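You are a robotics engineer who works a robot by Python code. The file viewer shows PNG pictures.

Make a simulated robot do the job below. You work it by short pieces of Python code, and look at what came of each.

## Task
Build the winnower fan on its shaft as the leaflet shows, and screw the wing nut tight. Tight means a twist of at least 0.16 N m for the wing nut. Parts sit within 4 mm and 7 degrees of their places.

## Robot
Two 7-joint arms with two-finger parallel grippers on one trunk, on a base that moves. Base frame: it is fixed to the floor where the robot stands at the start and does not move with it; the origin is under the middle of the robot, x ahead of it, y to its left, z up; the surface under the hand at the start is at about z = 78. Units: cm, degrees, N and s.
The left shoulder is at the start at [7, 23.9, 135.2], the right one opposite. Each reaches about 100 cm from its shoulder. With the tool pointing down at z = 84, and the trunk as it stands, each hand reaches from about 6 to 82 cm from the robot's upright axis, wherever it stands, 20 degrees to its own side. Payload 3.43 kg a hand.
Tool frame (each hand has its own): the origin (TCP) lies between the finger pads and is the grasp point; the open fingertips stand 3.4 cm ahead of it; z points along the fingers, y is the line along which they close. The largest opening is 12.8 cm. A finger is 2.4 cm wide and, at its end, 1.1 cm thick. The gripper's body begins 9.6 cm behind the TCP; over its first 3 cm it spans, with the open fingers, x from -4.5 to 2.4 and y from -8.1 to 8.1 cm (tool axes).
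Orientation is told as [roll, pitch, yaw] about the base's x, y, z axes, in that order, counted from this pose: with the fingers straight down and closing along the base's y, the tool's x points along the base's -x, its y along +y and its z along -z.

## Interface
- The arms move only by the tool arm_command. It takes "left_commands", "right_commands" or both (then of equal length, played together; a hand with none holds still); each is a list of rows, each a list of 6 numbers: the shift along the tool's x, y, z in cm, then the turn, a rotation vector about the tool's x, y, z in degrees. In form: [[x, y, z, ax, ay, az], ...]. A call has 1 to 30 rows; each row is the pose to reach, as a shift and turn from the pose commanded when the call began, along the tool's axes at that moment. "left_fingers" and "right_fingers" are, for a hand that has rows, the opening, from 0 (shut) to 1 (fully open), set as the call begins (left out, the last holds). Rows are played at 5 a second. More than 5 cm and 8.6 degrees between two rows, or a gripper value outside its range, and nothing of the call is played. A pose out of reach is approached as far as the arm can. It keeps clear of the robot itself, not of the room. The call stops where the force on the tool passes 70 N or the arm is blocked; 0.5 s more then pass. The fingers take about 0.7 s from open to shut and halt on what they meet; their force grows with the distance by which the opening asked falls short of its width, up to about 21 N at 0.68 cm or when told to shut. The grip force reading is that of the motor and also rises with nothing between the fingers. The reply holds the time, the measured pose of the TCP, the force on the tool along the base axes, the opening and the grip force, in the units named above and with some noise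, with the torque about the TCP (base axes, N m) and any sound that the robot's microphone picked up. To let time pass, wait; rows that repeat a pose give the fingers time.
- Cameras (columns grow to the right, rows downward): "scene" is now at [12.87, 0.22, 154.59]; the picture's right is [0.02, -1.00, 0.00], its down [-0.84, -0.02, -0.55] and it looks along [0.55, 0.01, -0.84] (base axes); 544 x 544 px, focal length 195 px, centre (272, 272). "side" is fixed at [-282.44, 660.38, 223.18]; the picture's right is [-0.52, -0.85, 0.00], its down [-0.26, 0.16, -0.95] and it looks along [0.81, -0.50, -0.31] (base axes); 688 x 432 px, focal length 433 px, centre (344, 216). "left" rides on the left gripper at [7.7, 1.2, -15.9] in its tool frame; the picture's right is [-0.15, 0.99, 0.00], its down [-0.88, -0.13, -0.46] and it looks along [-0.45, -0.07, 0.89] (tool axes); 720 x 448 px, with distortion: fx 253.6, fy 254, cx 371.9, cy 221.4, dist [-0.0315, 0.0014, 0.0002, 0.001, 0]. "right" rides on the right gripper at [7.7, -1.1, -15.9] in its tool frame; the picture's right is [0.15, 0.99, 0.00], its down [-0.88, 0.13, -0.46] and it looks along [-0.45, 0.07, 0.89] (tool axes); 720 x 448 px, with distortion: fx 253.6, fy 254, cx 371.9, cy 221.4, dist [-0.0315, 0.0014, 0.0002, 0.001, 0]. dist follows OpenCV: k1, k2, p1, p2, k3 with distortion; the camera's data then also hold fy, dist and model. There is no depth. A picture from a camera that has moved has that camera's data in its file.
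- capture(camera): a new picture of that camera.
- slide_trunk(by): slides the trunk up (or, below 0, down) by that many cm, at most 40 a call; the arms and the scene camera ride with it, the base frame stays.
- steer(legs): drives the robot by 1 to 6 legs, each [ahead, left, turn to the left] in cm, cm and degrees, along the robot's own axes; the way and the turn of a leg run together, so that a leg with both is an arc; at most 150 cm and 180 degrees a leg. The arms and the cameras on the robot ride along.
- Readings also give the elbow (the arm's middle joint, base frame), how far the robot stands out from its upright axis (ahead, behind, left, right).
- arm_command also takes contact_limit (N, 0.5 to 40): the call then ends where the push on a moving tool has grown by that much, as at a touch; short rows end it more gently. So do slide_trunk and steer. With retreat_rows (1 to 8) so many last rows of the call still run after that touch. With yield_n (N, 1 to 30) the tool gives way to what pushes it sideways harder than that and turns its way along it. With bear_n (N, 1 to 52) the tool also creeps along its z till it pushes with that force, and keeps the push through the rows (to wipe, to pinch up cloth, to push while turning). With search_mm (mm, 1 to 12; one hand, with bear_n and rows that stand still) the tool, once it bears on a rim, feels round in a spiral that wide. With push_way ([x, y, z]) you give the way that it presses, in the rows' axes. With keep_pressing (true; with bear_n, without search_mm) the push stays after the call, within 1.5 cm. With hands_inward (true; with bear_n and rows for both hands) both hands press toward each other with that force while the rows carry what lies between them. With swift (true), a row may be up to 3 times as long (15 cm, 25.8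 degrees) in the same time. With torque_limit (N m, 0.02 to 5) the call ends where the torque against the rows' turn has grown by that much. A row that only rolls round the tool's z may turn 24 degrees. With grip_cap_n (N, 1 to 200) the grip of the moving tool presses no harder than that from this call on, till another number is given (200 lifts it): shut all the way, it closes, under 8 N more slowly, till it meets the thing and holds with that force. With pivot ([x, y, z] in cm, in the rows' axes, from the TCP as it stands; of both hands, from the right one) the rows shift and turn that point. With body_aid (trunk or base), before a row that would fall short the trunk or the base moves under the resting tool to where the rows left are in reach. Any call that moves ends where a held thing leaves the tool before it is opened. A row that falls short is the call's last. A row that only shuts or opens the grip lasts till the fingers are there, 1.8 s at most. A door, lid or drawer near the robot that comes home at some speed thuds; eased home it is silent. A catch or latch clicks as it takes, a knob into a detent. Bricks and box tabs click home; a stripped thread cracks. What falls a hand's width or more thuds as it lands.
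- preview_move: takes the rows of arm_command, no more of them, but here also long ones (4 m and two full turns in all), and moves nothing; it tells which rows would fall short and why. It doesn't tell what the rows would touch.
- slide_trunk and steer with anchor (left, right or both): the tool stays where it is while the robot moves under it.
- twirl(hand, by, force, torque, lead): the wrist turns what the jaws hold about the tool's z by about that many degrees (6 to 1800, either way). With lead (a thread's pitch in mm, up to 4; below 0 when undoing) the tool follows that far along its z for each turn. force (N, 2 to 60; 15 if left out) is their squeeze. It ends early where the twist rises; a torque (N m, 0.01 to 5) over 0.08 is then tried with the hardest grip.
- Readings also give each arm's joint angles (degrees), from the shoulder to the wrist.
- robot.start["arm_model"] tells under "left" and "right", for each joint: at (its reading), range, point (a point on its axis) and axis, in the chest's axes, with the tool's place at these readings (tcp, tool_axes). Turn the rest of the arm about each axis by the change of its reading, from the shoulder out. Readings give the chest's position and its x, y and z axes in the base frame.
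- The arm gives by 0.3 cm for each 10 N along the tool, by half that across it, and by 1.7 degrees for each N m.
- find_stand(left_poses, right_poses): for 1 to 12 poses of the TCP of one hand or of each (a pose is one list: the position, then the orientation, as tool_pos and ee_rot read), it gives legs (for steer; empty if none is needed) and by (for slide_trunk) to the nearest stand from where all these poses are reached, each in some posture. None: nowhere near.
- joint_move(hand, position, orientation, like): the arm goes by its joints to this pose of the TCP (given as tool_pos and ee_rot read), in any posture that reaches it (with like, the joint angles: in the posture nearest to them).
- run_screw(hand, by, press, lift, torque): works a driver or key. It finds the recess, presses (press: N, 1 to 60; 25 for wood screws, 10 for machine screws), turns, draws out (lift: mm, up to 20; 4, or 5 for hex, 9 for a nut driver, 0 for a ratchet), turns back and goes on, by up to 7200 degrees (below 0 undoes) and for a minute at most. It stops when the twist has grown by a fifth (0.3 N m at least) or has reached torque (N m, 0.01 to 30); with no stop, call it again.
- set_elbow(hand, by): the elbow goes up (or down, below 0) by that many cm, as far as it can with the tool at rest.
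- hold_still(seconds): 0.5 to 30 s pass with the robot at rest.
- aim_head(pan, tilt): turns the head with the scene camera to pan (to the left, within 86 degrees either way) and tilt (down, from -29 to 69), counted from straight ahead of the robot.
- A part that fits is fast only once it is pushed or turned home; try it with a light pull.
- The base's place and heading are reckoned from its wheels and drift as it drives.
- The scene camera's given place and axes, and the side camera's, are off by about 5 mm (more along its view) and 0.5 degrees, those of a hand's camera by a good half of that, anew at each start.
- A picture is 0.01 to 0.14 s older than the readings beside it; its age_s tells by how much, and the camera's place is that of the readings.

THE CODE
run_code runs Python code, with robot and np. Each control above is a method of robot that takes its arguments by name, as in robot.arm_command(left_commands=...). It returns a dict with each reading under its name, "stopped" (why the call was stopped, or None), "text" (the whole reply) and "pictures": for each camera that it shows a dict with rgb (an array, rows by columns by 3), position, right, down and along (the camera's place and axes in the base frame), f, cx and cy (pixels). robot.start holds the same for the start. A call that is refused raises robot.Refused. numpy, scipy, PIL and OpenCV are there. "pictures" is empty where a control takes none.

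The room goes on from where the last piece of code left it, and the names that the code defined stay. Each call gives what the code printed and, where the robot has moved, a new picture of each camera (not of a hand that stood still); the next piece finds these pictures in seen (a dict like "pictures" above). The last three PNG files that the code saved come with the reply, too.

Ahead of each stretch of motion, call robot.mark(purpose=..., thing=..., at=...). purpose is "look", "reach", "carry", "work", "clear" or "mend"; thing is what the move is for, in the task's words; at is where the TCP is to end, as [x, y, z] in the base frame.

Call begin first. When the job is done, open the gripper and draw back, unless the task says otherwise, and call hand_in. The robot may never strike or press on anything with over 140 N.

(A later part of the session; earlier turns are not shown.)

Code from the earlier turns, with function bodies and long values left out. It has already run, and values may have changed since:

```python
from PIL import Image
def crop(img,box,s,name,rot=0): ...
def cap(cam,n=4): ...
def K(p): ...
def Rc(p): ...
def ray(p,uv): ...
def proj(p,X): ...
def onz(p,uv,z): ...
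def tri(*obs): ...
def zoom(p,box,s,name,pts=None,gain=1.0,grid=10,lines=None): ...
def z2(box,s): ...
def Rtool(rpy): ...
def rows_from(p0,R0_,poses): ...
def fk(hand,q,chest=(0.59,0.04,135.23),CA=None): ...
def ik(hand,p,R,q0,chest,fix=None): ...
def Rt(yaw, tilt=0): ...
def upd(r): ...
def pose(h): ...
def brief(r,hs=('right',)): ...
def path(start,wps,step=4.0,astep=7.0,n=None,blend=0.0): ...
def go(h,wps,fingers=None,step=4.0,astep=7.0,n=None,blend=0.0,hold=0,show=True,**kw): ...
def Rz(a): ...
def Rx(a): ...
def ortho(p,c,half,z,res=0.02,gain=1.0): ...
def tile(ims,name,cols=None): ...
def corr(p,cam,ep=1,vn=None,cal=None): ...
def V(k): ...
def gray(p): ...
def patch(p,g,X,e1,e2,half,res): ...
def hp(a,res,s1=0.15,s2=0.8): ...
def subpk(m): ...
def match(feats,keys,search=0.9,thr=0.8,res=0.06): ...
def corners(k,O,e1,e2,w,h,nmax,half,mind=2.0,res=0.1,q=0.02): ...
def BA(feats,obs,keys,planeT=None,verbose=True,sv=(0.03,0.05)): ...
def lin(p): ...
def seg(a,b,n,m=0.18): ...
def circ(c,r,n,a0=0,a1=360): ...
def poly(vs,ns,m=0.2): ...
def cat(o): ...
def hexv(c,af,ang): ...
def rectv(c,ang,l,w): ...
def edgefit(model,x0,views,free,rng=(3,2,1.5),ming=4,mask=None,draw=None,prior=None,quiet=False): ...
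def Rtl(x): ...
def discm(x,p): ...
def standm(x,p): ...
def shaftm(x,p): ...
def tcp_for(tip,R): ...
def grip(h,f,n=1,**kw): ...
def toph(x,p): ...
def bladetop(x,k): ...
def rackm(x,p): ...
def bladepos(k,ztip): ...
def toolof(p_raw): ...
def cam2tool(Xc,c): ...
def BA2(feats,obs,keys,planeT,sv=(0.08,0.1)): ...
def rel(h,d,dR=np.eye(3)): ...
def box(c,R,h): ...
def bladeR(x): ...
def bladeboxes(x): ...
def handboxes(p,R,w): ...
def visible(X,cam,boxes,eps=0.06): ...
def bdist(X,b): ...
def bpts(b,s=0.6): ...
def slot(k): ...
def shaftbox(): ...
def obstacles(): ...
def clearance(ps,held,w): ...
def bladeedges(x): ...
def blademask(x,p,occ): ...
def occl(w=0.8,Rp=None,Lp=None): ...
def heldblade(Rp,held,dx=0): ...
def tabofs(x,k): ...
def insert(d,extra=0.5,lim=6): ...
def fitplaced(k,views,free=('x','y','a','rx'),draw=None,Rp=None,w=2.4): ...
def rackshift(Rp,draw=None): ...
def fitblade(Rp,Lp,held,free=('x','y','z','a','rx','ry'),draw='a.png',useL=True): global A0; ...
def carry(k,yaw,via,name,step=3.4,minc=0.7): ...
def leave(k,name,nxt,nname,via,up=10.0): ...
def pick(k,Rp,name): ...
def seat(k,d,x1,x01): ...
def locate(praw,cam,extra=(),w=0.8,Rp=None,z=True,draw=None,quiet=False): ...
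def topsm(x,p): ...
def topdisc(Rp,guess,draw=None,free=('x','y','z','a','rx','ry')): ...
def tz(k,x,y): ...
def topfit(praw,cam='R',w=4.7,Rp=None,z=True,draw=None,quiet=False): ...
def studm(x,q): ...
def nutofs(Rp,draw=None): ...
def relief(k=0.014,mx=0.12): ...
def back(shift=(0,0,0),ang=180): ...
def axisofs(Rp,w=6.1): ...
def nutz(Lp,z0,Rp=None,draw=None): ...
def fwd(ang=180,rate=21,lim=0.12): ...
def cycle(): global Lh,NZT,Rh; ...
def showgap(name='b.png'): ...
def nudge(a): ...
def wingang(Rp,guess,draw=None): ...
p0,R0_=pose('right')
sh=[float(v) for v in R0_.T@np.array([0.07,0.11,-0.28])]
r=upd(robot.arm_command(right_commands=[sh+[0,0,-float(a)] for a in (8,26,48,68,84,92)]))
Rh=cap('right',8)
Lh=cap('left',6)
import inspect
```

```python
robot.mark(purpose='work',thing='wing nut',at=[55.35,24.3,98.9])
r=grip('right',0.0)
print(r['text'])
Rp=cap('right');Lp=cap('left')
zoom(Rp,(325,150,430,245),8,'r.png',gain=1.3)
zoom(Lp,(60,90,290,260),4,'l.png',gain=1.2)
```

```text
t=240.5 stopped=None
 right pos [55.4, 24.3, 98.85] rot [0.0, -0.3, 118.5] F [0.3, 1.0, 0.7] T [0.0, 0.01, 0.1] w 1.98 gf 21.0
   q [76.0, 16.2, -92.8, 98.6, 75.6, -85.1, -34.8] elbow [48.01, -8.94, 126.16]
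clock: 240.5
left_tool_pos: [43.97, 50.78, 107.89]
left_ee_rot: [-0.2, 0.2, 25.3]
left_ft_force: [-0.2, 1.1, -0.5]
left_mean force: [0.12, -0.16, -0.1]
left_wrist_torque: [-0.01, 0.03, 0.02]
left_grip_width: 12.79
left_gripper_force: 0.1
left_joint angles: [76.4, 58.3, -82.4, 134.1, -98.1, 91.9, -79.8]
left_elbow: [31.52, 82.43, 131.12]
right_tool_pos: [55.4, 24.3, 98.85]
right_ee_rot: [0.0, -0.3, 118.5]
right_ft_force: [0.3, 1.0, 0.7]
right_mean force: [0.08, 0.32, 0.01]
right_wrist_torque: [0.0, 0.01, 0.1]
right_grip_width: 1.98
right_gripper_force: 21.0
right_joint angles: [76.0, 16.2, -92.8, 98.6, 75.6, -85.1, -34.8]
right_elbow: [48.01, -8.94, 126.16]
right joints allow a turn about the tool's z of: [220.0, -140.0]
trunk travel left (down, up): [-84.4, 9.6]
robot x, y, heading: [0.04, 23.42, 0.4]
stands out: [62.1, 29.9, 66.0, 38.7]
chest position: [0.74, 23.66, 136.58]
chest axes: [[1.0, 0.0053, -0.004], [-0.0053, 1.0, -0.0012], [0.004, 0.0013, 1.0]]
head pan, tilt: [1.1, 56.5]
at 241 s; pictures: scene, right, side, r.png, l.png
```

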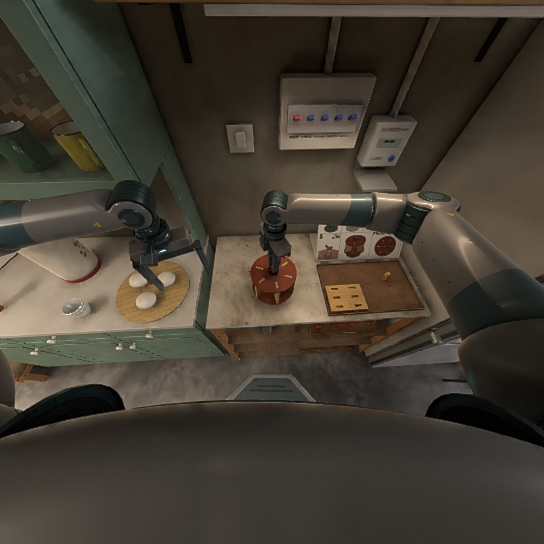

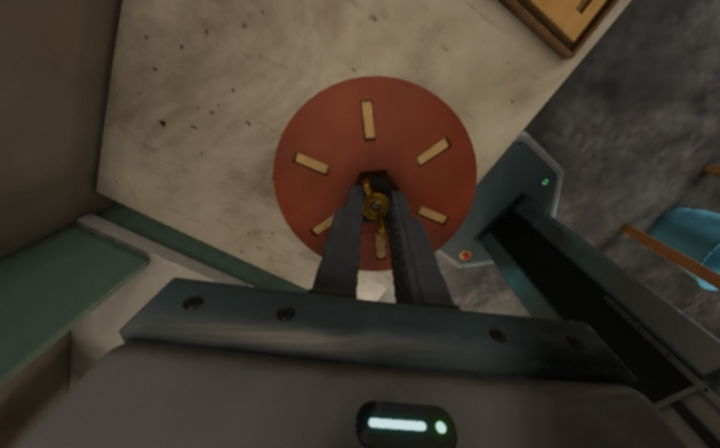

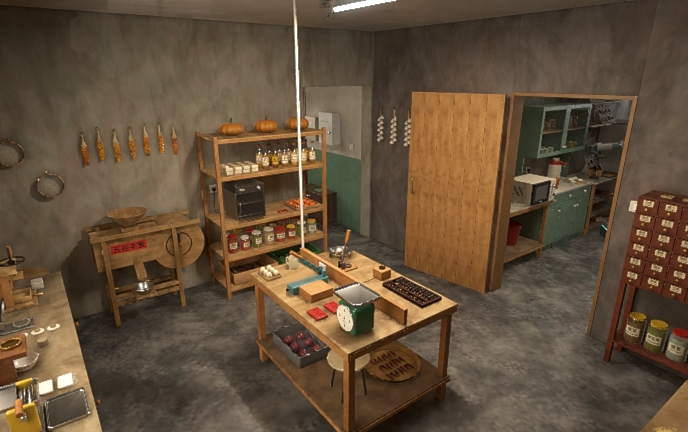

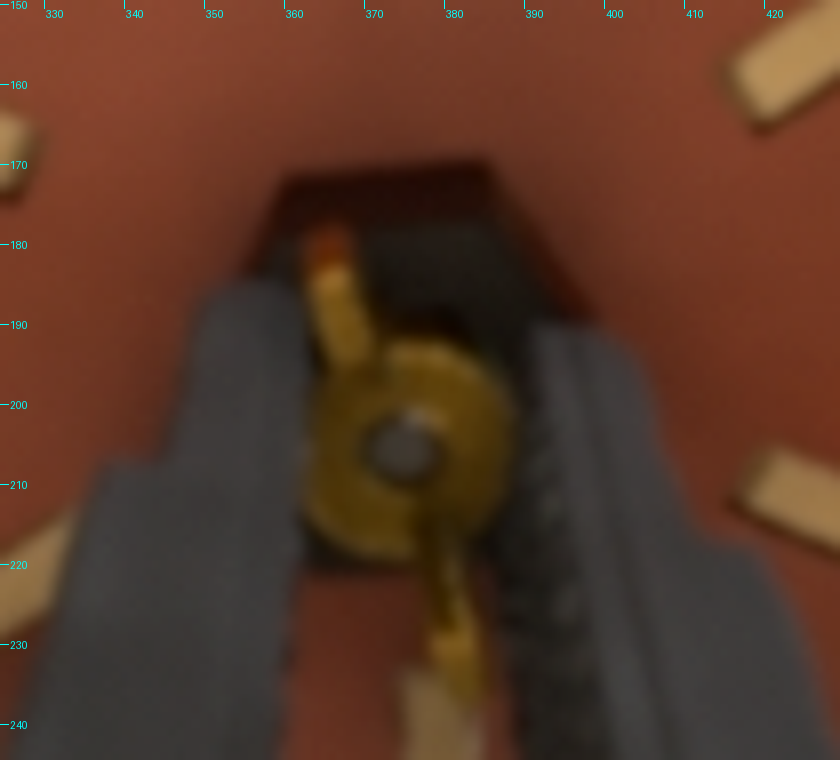

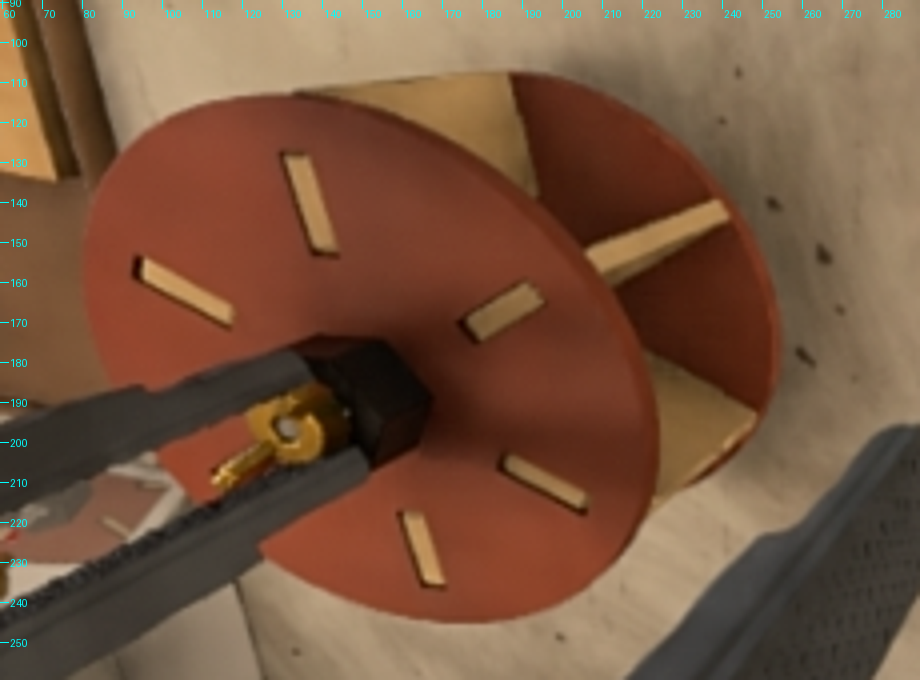

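```python
print(wingang(Rp,144.8))
for i in range(3):
    T=nudge(3.0)
    if T>0.28: break
Rp=cap('right');Lp=cap('left')
print(wingang(Rp,142))
zoom(Rp,(325,150,430,245),8,'r.png',gain=1.3)
zoom(Lp,(60,90,290,260),4,'l.png',gain=1.2)
```

```text
(np.float64(144.4), np.float64(12.5))
3.0 None yaw 115.9 F [2.0, 1.5, 0.1] T [0.02, -0.04, 0.22] w 2.02 []
3.0 None yaw 113.0 F [0.4, 0.0, 0.3] T [0.01, -0.02, 0.23] w 2.03 []
3.0 None yaw 110.1 F [0.3, 1.4, 0.6] T [0.02, 0.01, 0.34] w 2.05 []
(np.float64(144.4), np.float64(12.4))
at 243 s; pictures: scene, right, side, r.png, l.png
```

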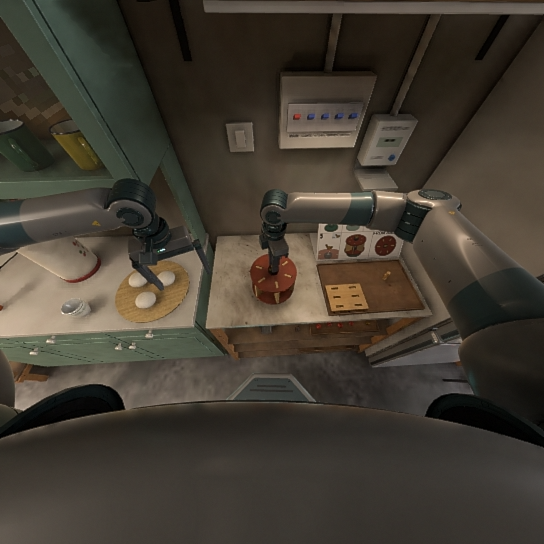

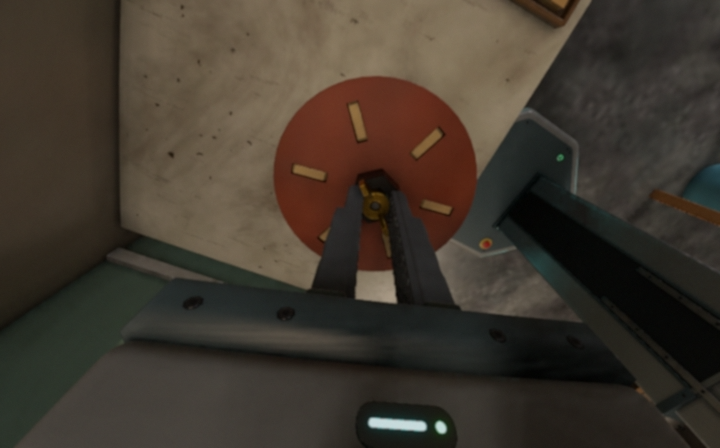

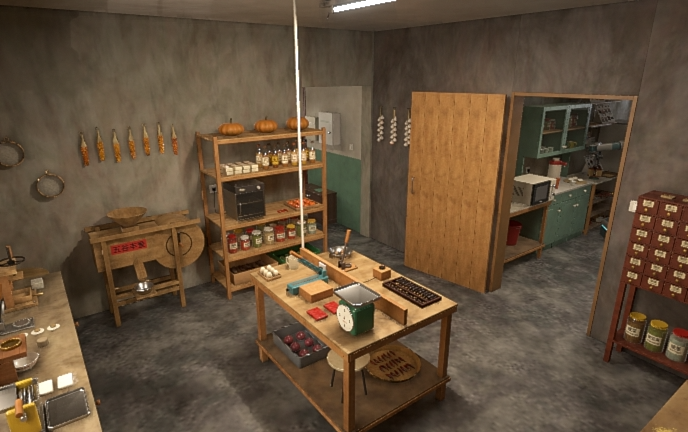

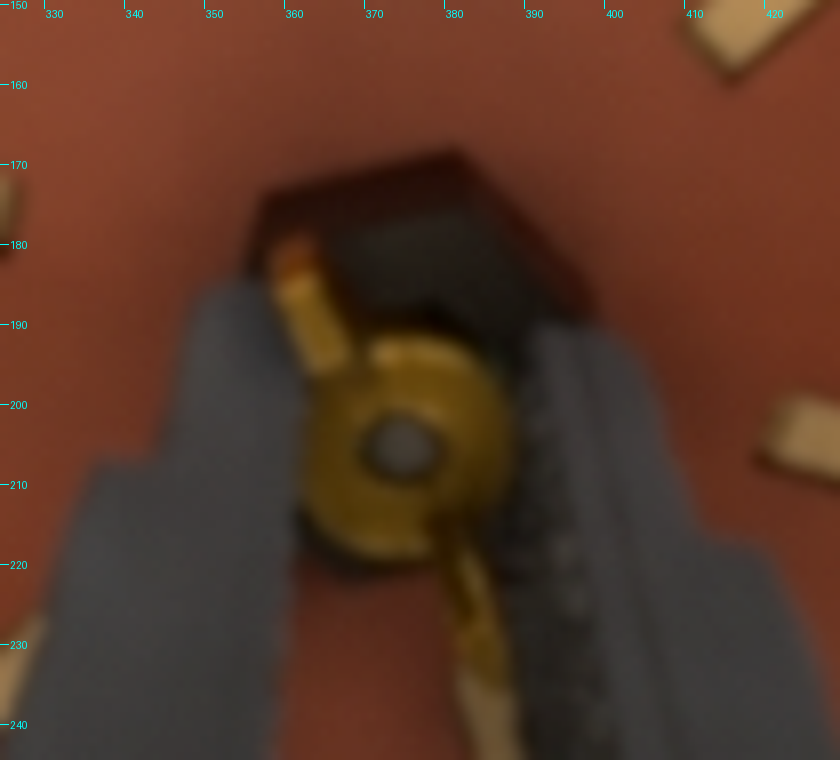

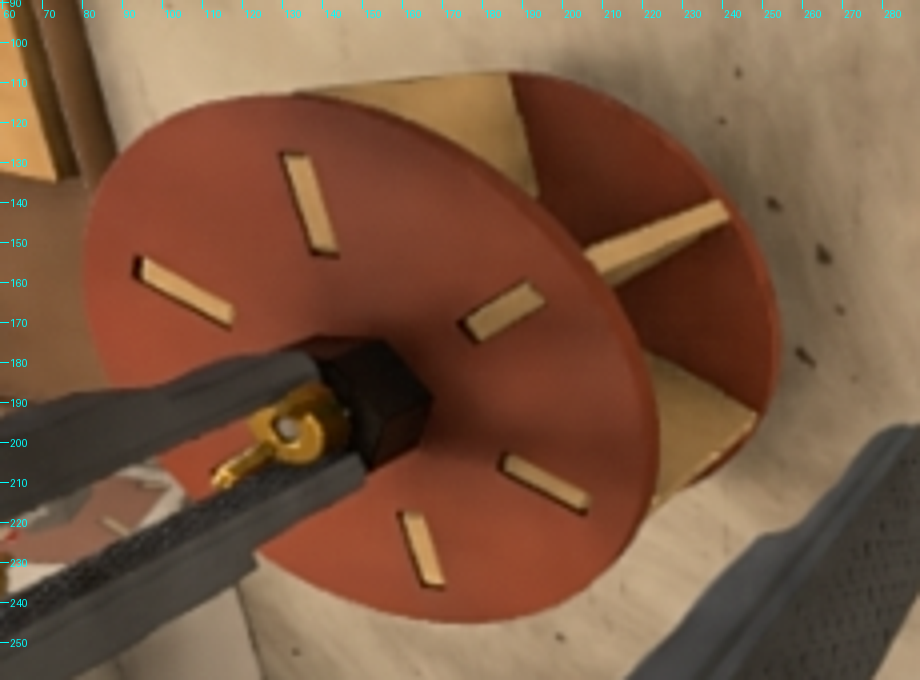

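```python
r=upd(robot.hold_still(seconds=0.6))
print(r['right_wrist_torque'],r['right_mean force'],r['right_ee_rot'],r['right_grip_width'])
print([l for l in r['text'].split('\n') if 'sound' in l.lower() or 'hear' in l.lower() or 'crack' in l.lower()])
Lp=cap('left',8)
zoom(Lp,(105,165,175,225),12,'l.png',gain=1.8)
```

```text
[0.0, 0.01, 0.33] [-0.31, 0.43, 0.0] [-0.1, 0.1, 110.0] 2.05
[]
at 243 s; pictures: scene, side, l.png
```

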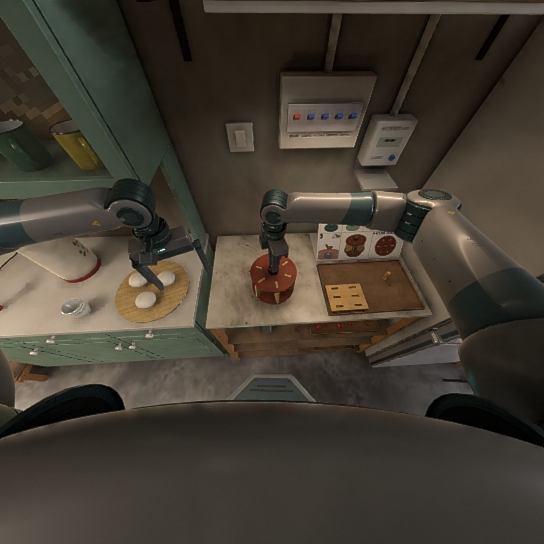

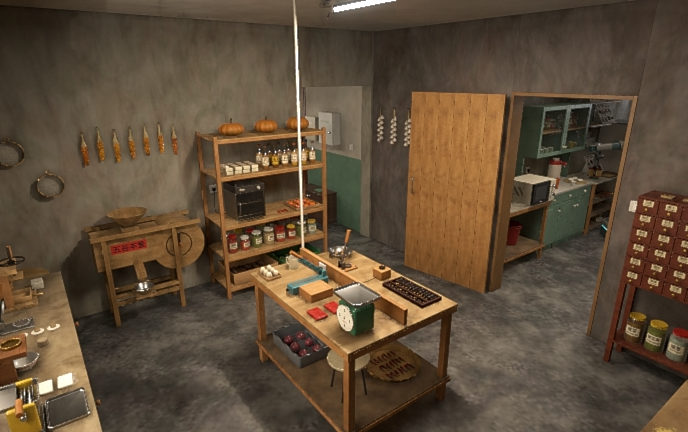

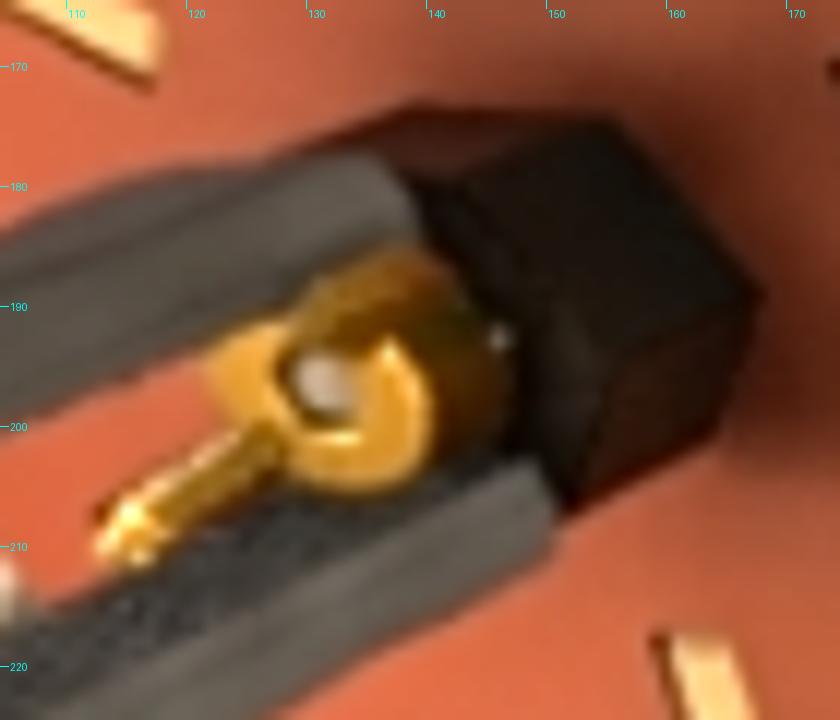

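```python
p,R=pose('right')
robot.mark(purpose='clear',thing='wing nut',at=[51.0,16.0,112.0])
r=grip('right',0.7)
p,R=pose('right')
r=go('right',[(p+[0,0,8.],R),(np.array([51.,16.,112.]),R)],fingers=1.0,step=3.0,blend=3.0)
Rp=cap('right',6);Lp=cap('left',8);Sp=cap('scene',6)
zoom(Lp,(60,90,290,260),4,'l.png',gain=1.3)
zoom(Sp,(195,205,440,335),4,'s.png',gain=1.3)
zoom(Rp,(200,60,560,330),3,'r.png',gain=1.3)
```

```text
t=244.2 stopped=None
 right pos [55.43, 24.31, 98.85] rot [0.1, 0.1, 109.3] F [-0.5, 0.3, -0.7] T [0.0, 0.0, 0.01] w 8.98 gf 0.1
   q [76.6, 16.0, -93.1, 98.7, 76.0, -85.4, -25.3] elbow [48.21, -8.6, 126.17]
t=246.6 stopped=None
 right pos [51.02, 15.94, 112.07] rot [0.0, 0.0, 109.3] F [-0.6, -1.2, 0.0] T [0.01, -0.01, 0.01] w 12.79 gf 0.1
   q [85.8, 28.4, -85.8, 117.1, 87.4, -93.6, -20.6] elbow [46.24, -17.53, 133.91]
at 247 s; pictures: scene, right, side, l.png, s.png, r.png
```

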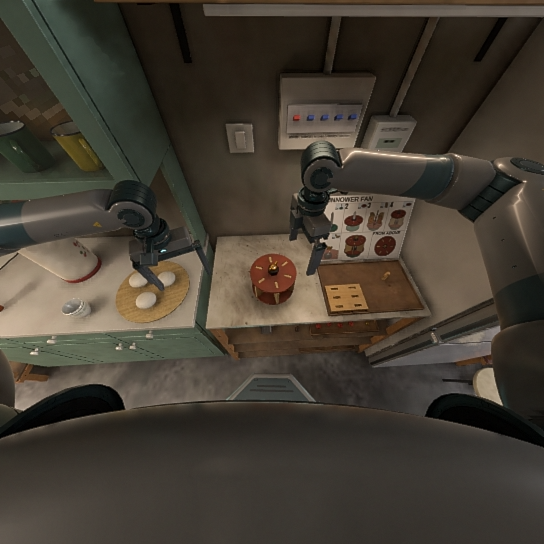

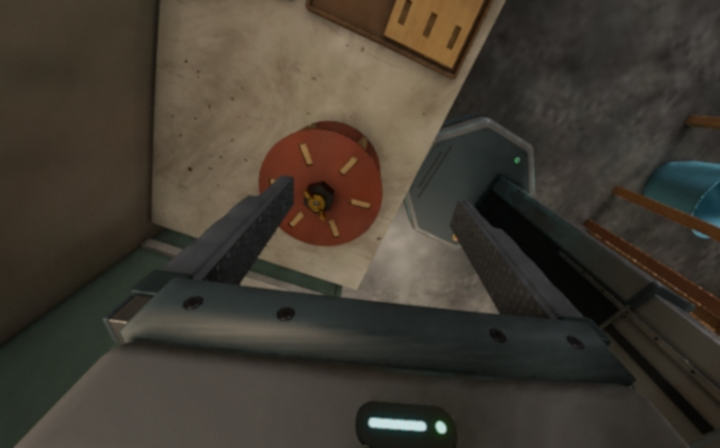

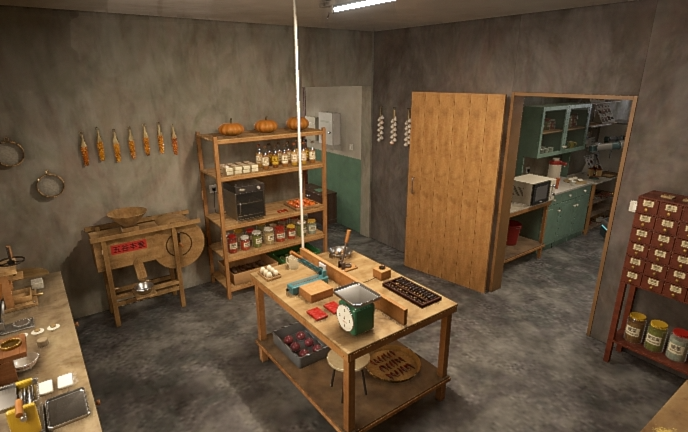

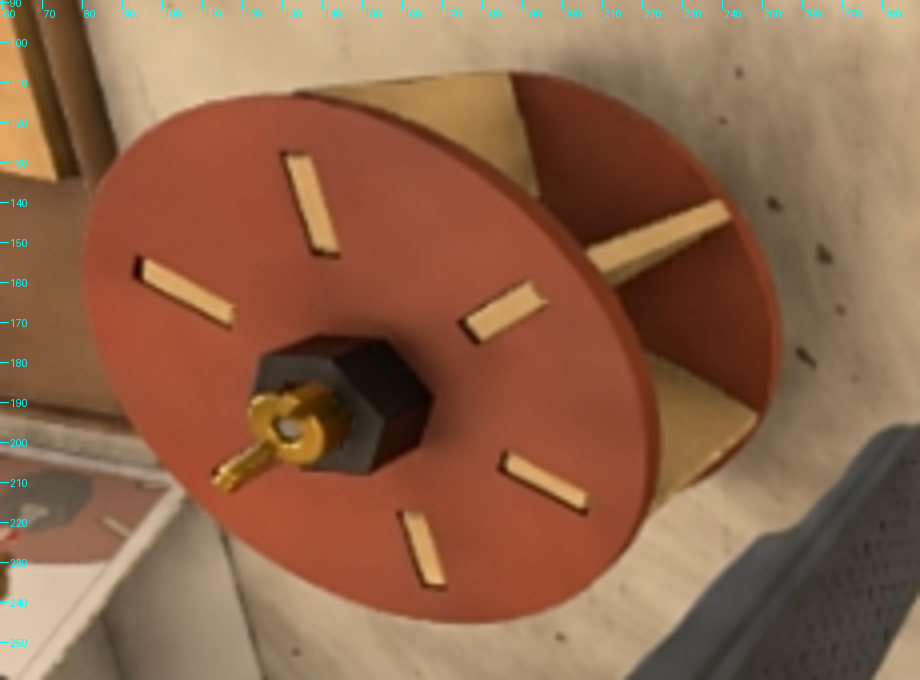

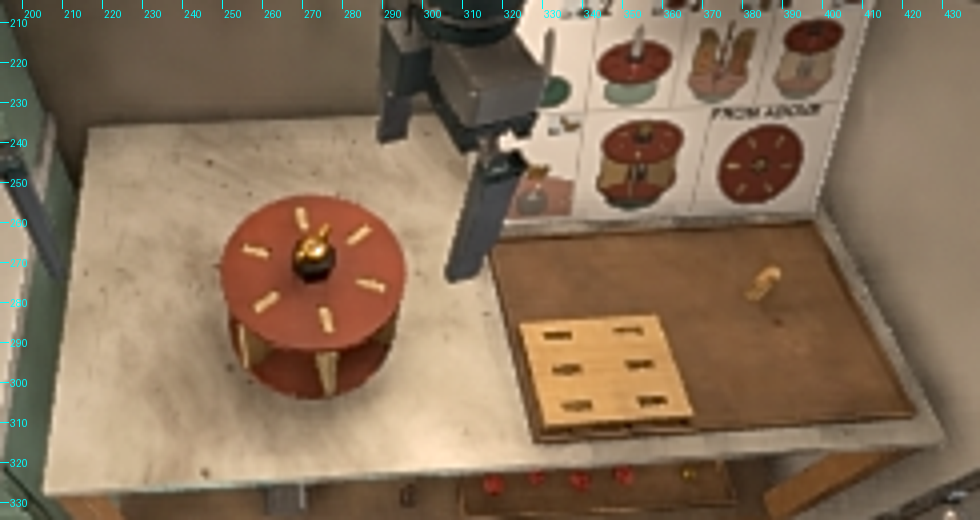

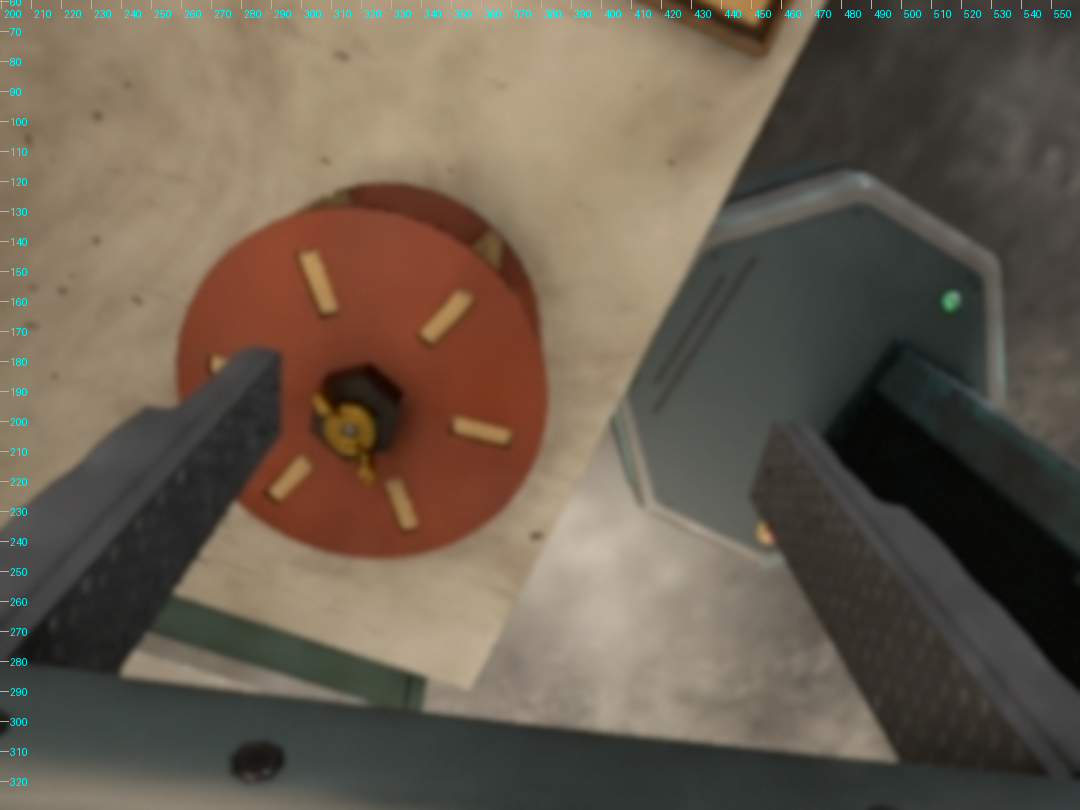

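```python
S0=robot.start['pictures']['scene']
Image.fromarray(S0['rgb']).resize((1088,1088),Image.BICUBIC).save('s0.png')
Image.fromarray(Sp['rgb']).resize((1088,1088),Image.BICUBIC).save('s1.png')
zoom(Lp,(105,165,175,225),12,'l.png',gain=1.8)
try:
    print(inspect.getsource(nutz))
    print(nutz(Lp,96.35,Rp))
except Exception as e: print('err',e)
```

```text
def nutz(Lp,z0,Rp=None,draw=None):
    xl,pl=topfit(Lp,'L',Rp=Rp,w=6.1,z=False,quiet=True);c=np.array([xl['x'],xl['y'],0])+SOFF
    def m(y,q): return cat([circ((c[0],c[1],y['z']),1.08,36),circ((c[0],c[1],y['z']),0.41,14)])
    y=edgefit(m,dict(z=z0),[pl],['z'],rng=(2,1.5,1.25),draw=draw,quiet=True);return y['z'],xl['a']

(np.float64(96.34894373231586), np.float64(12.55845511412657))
at 247 s; pictures: s0.png, s1.png, l.png
```

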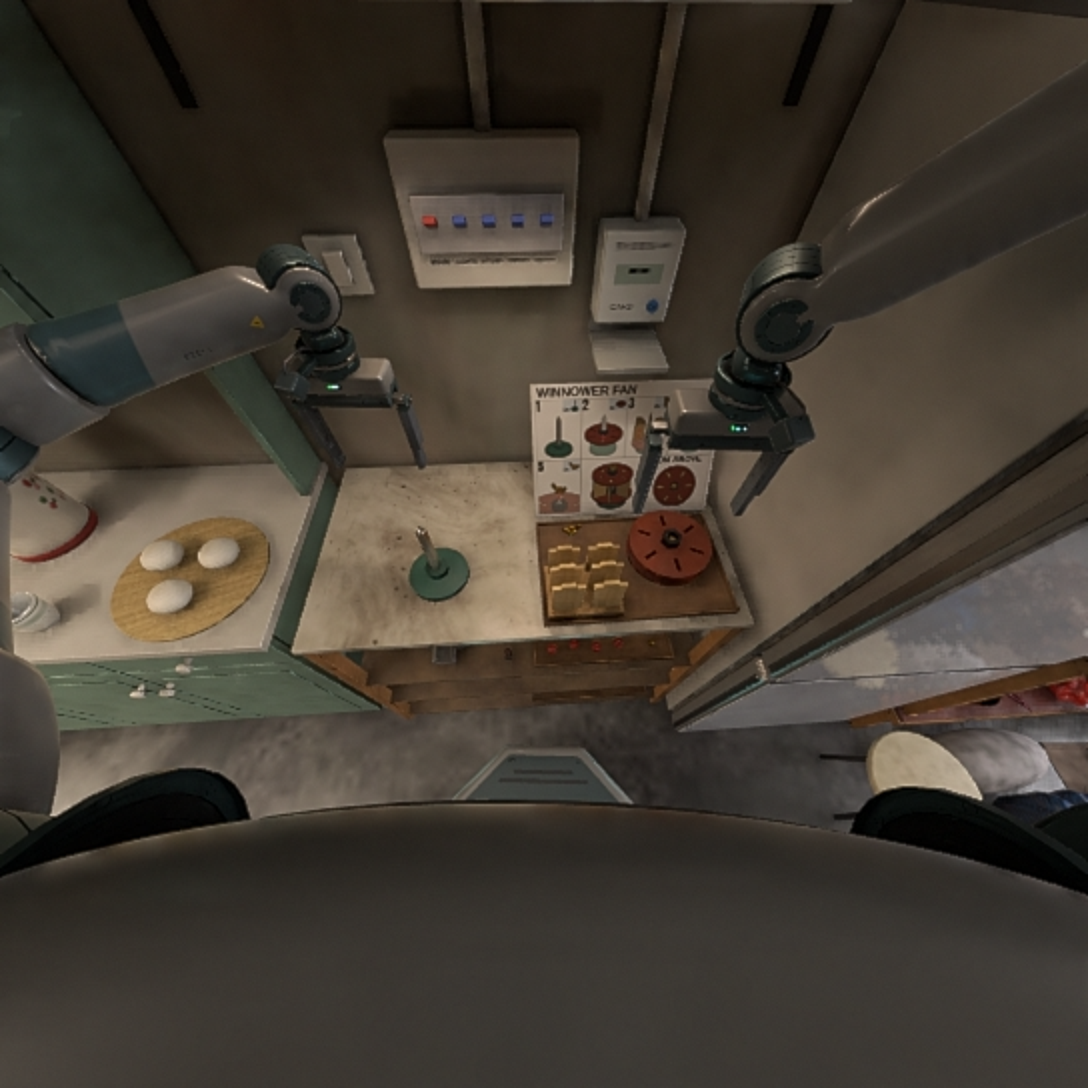

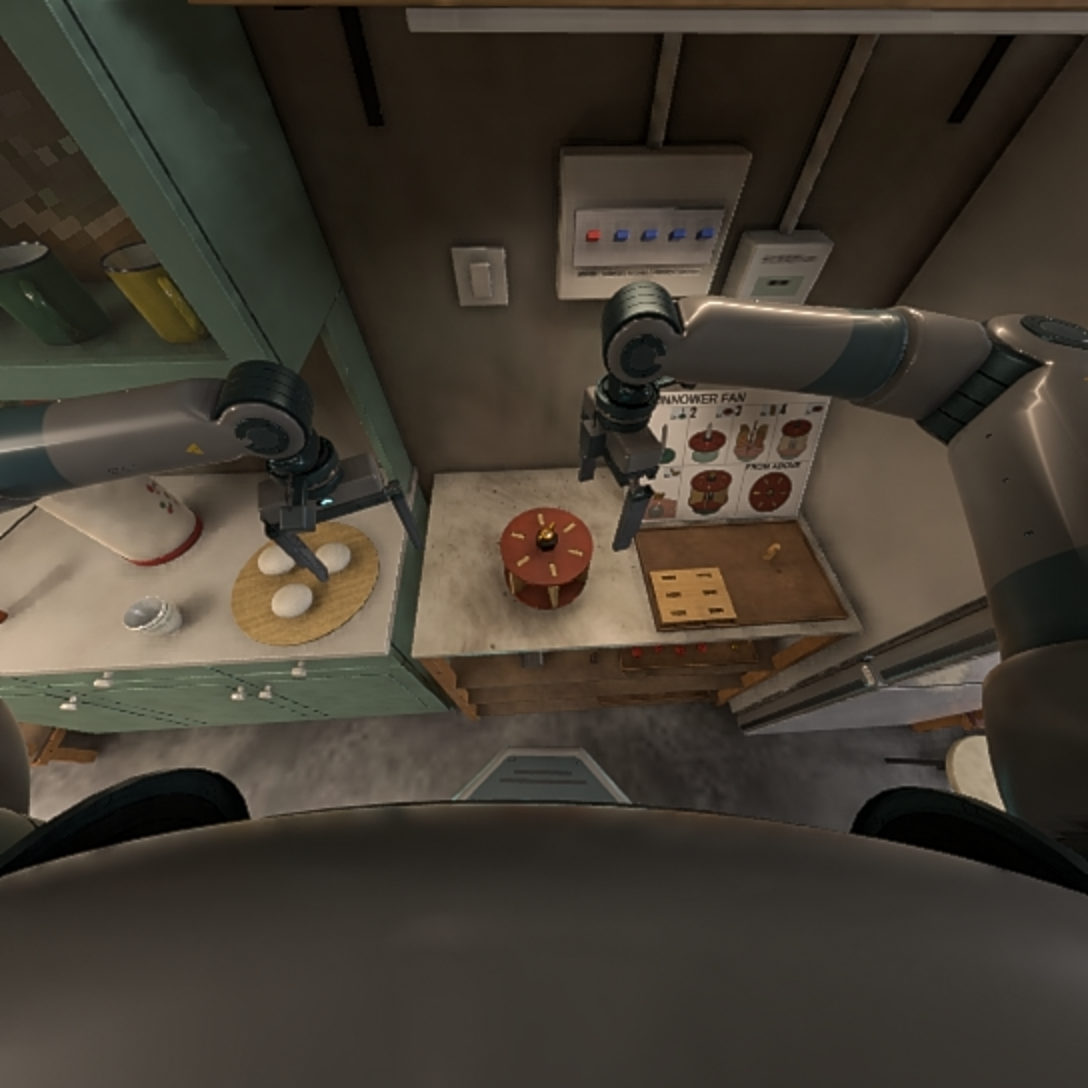

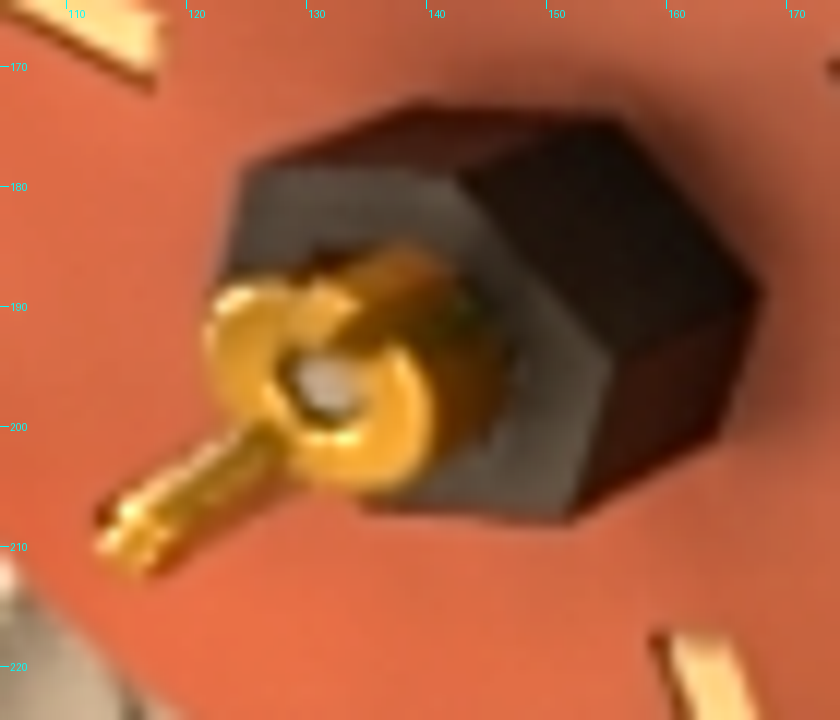

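Request:
hand_in()

```text
Handed in.
```

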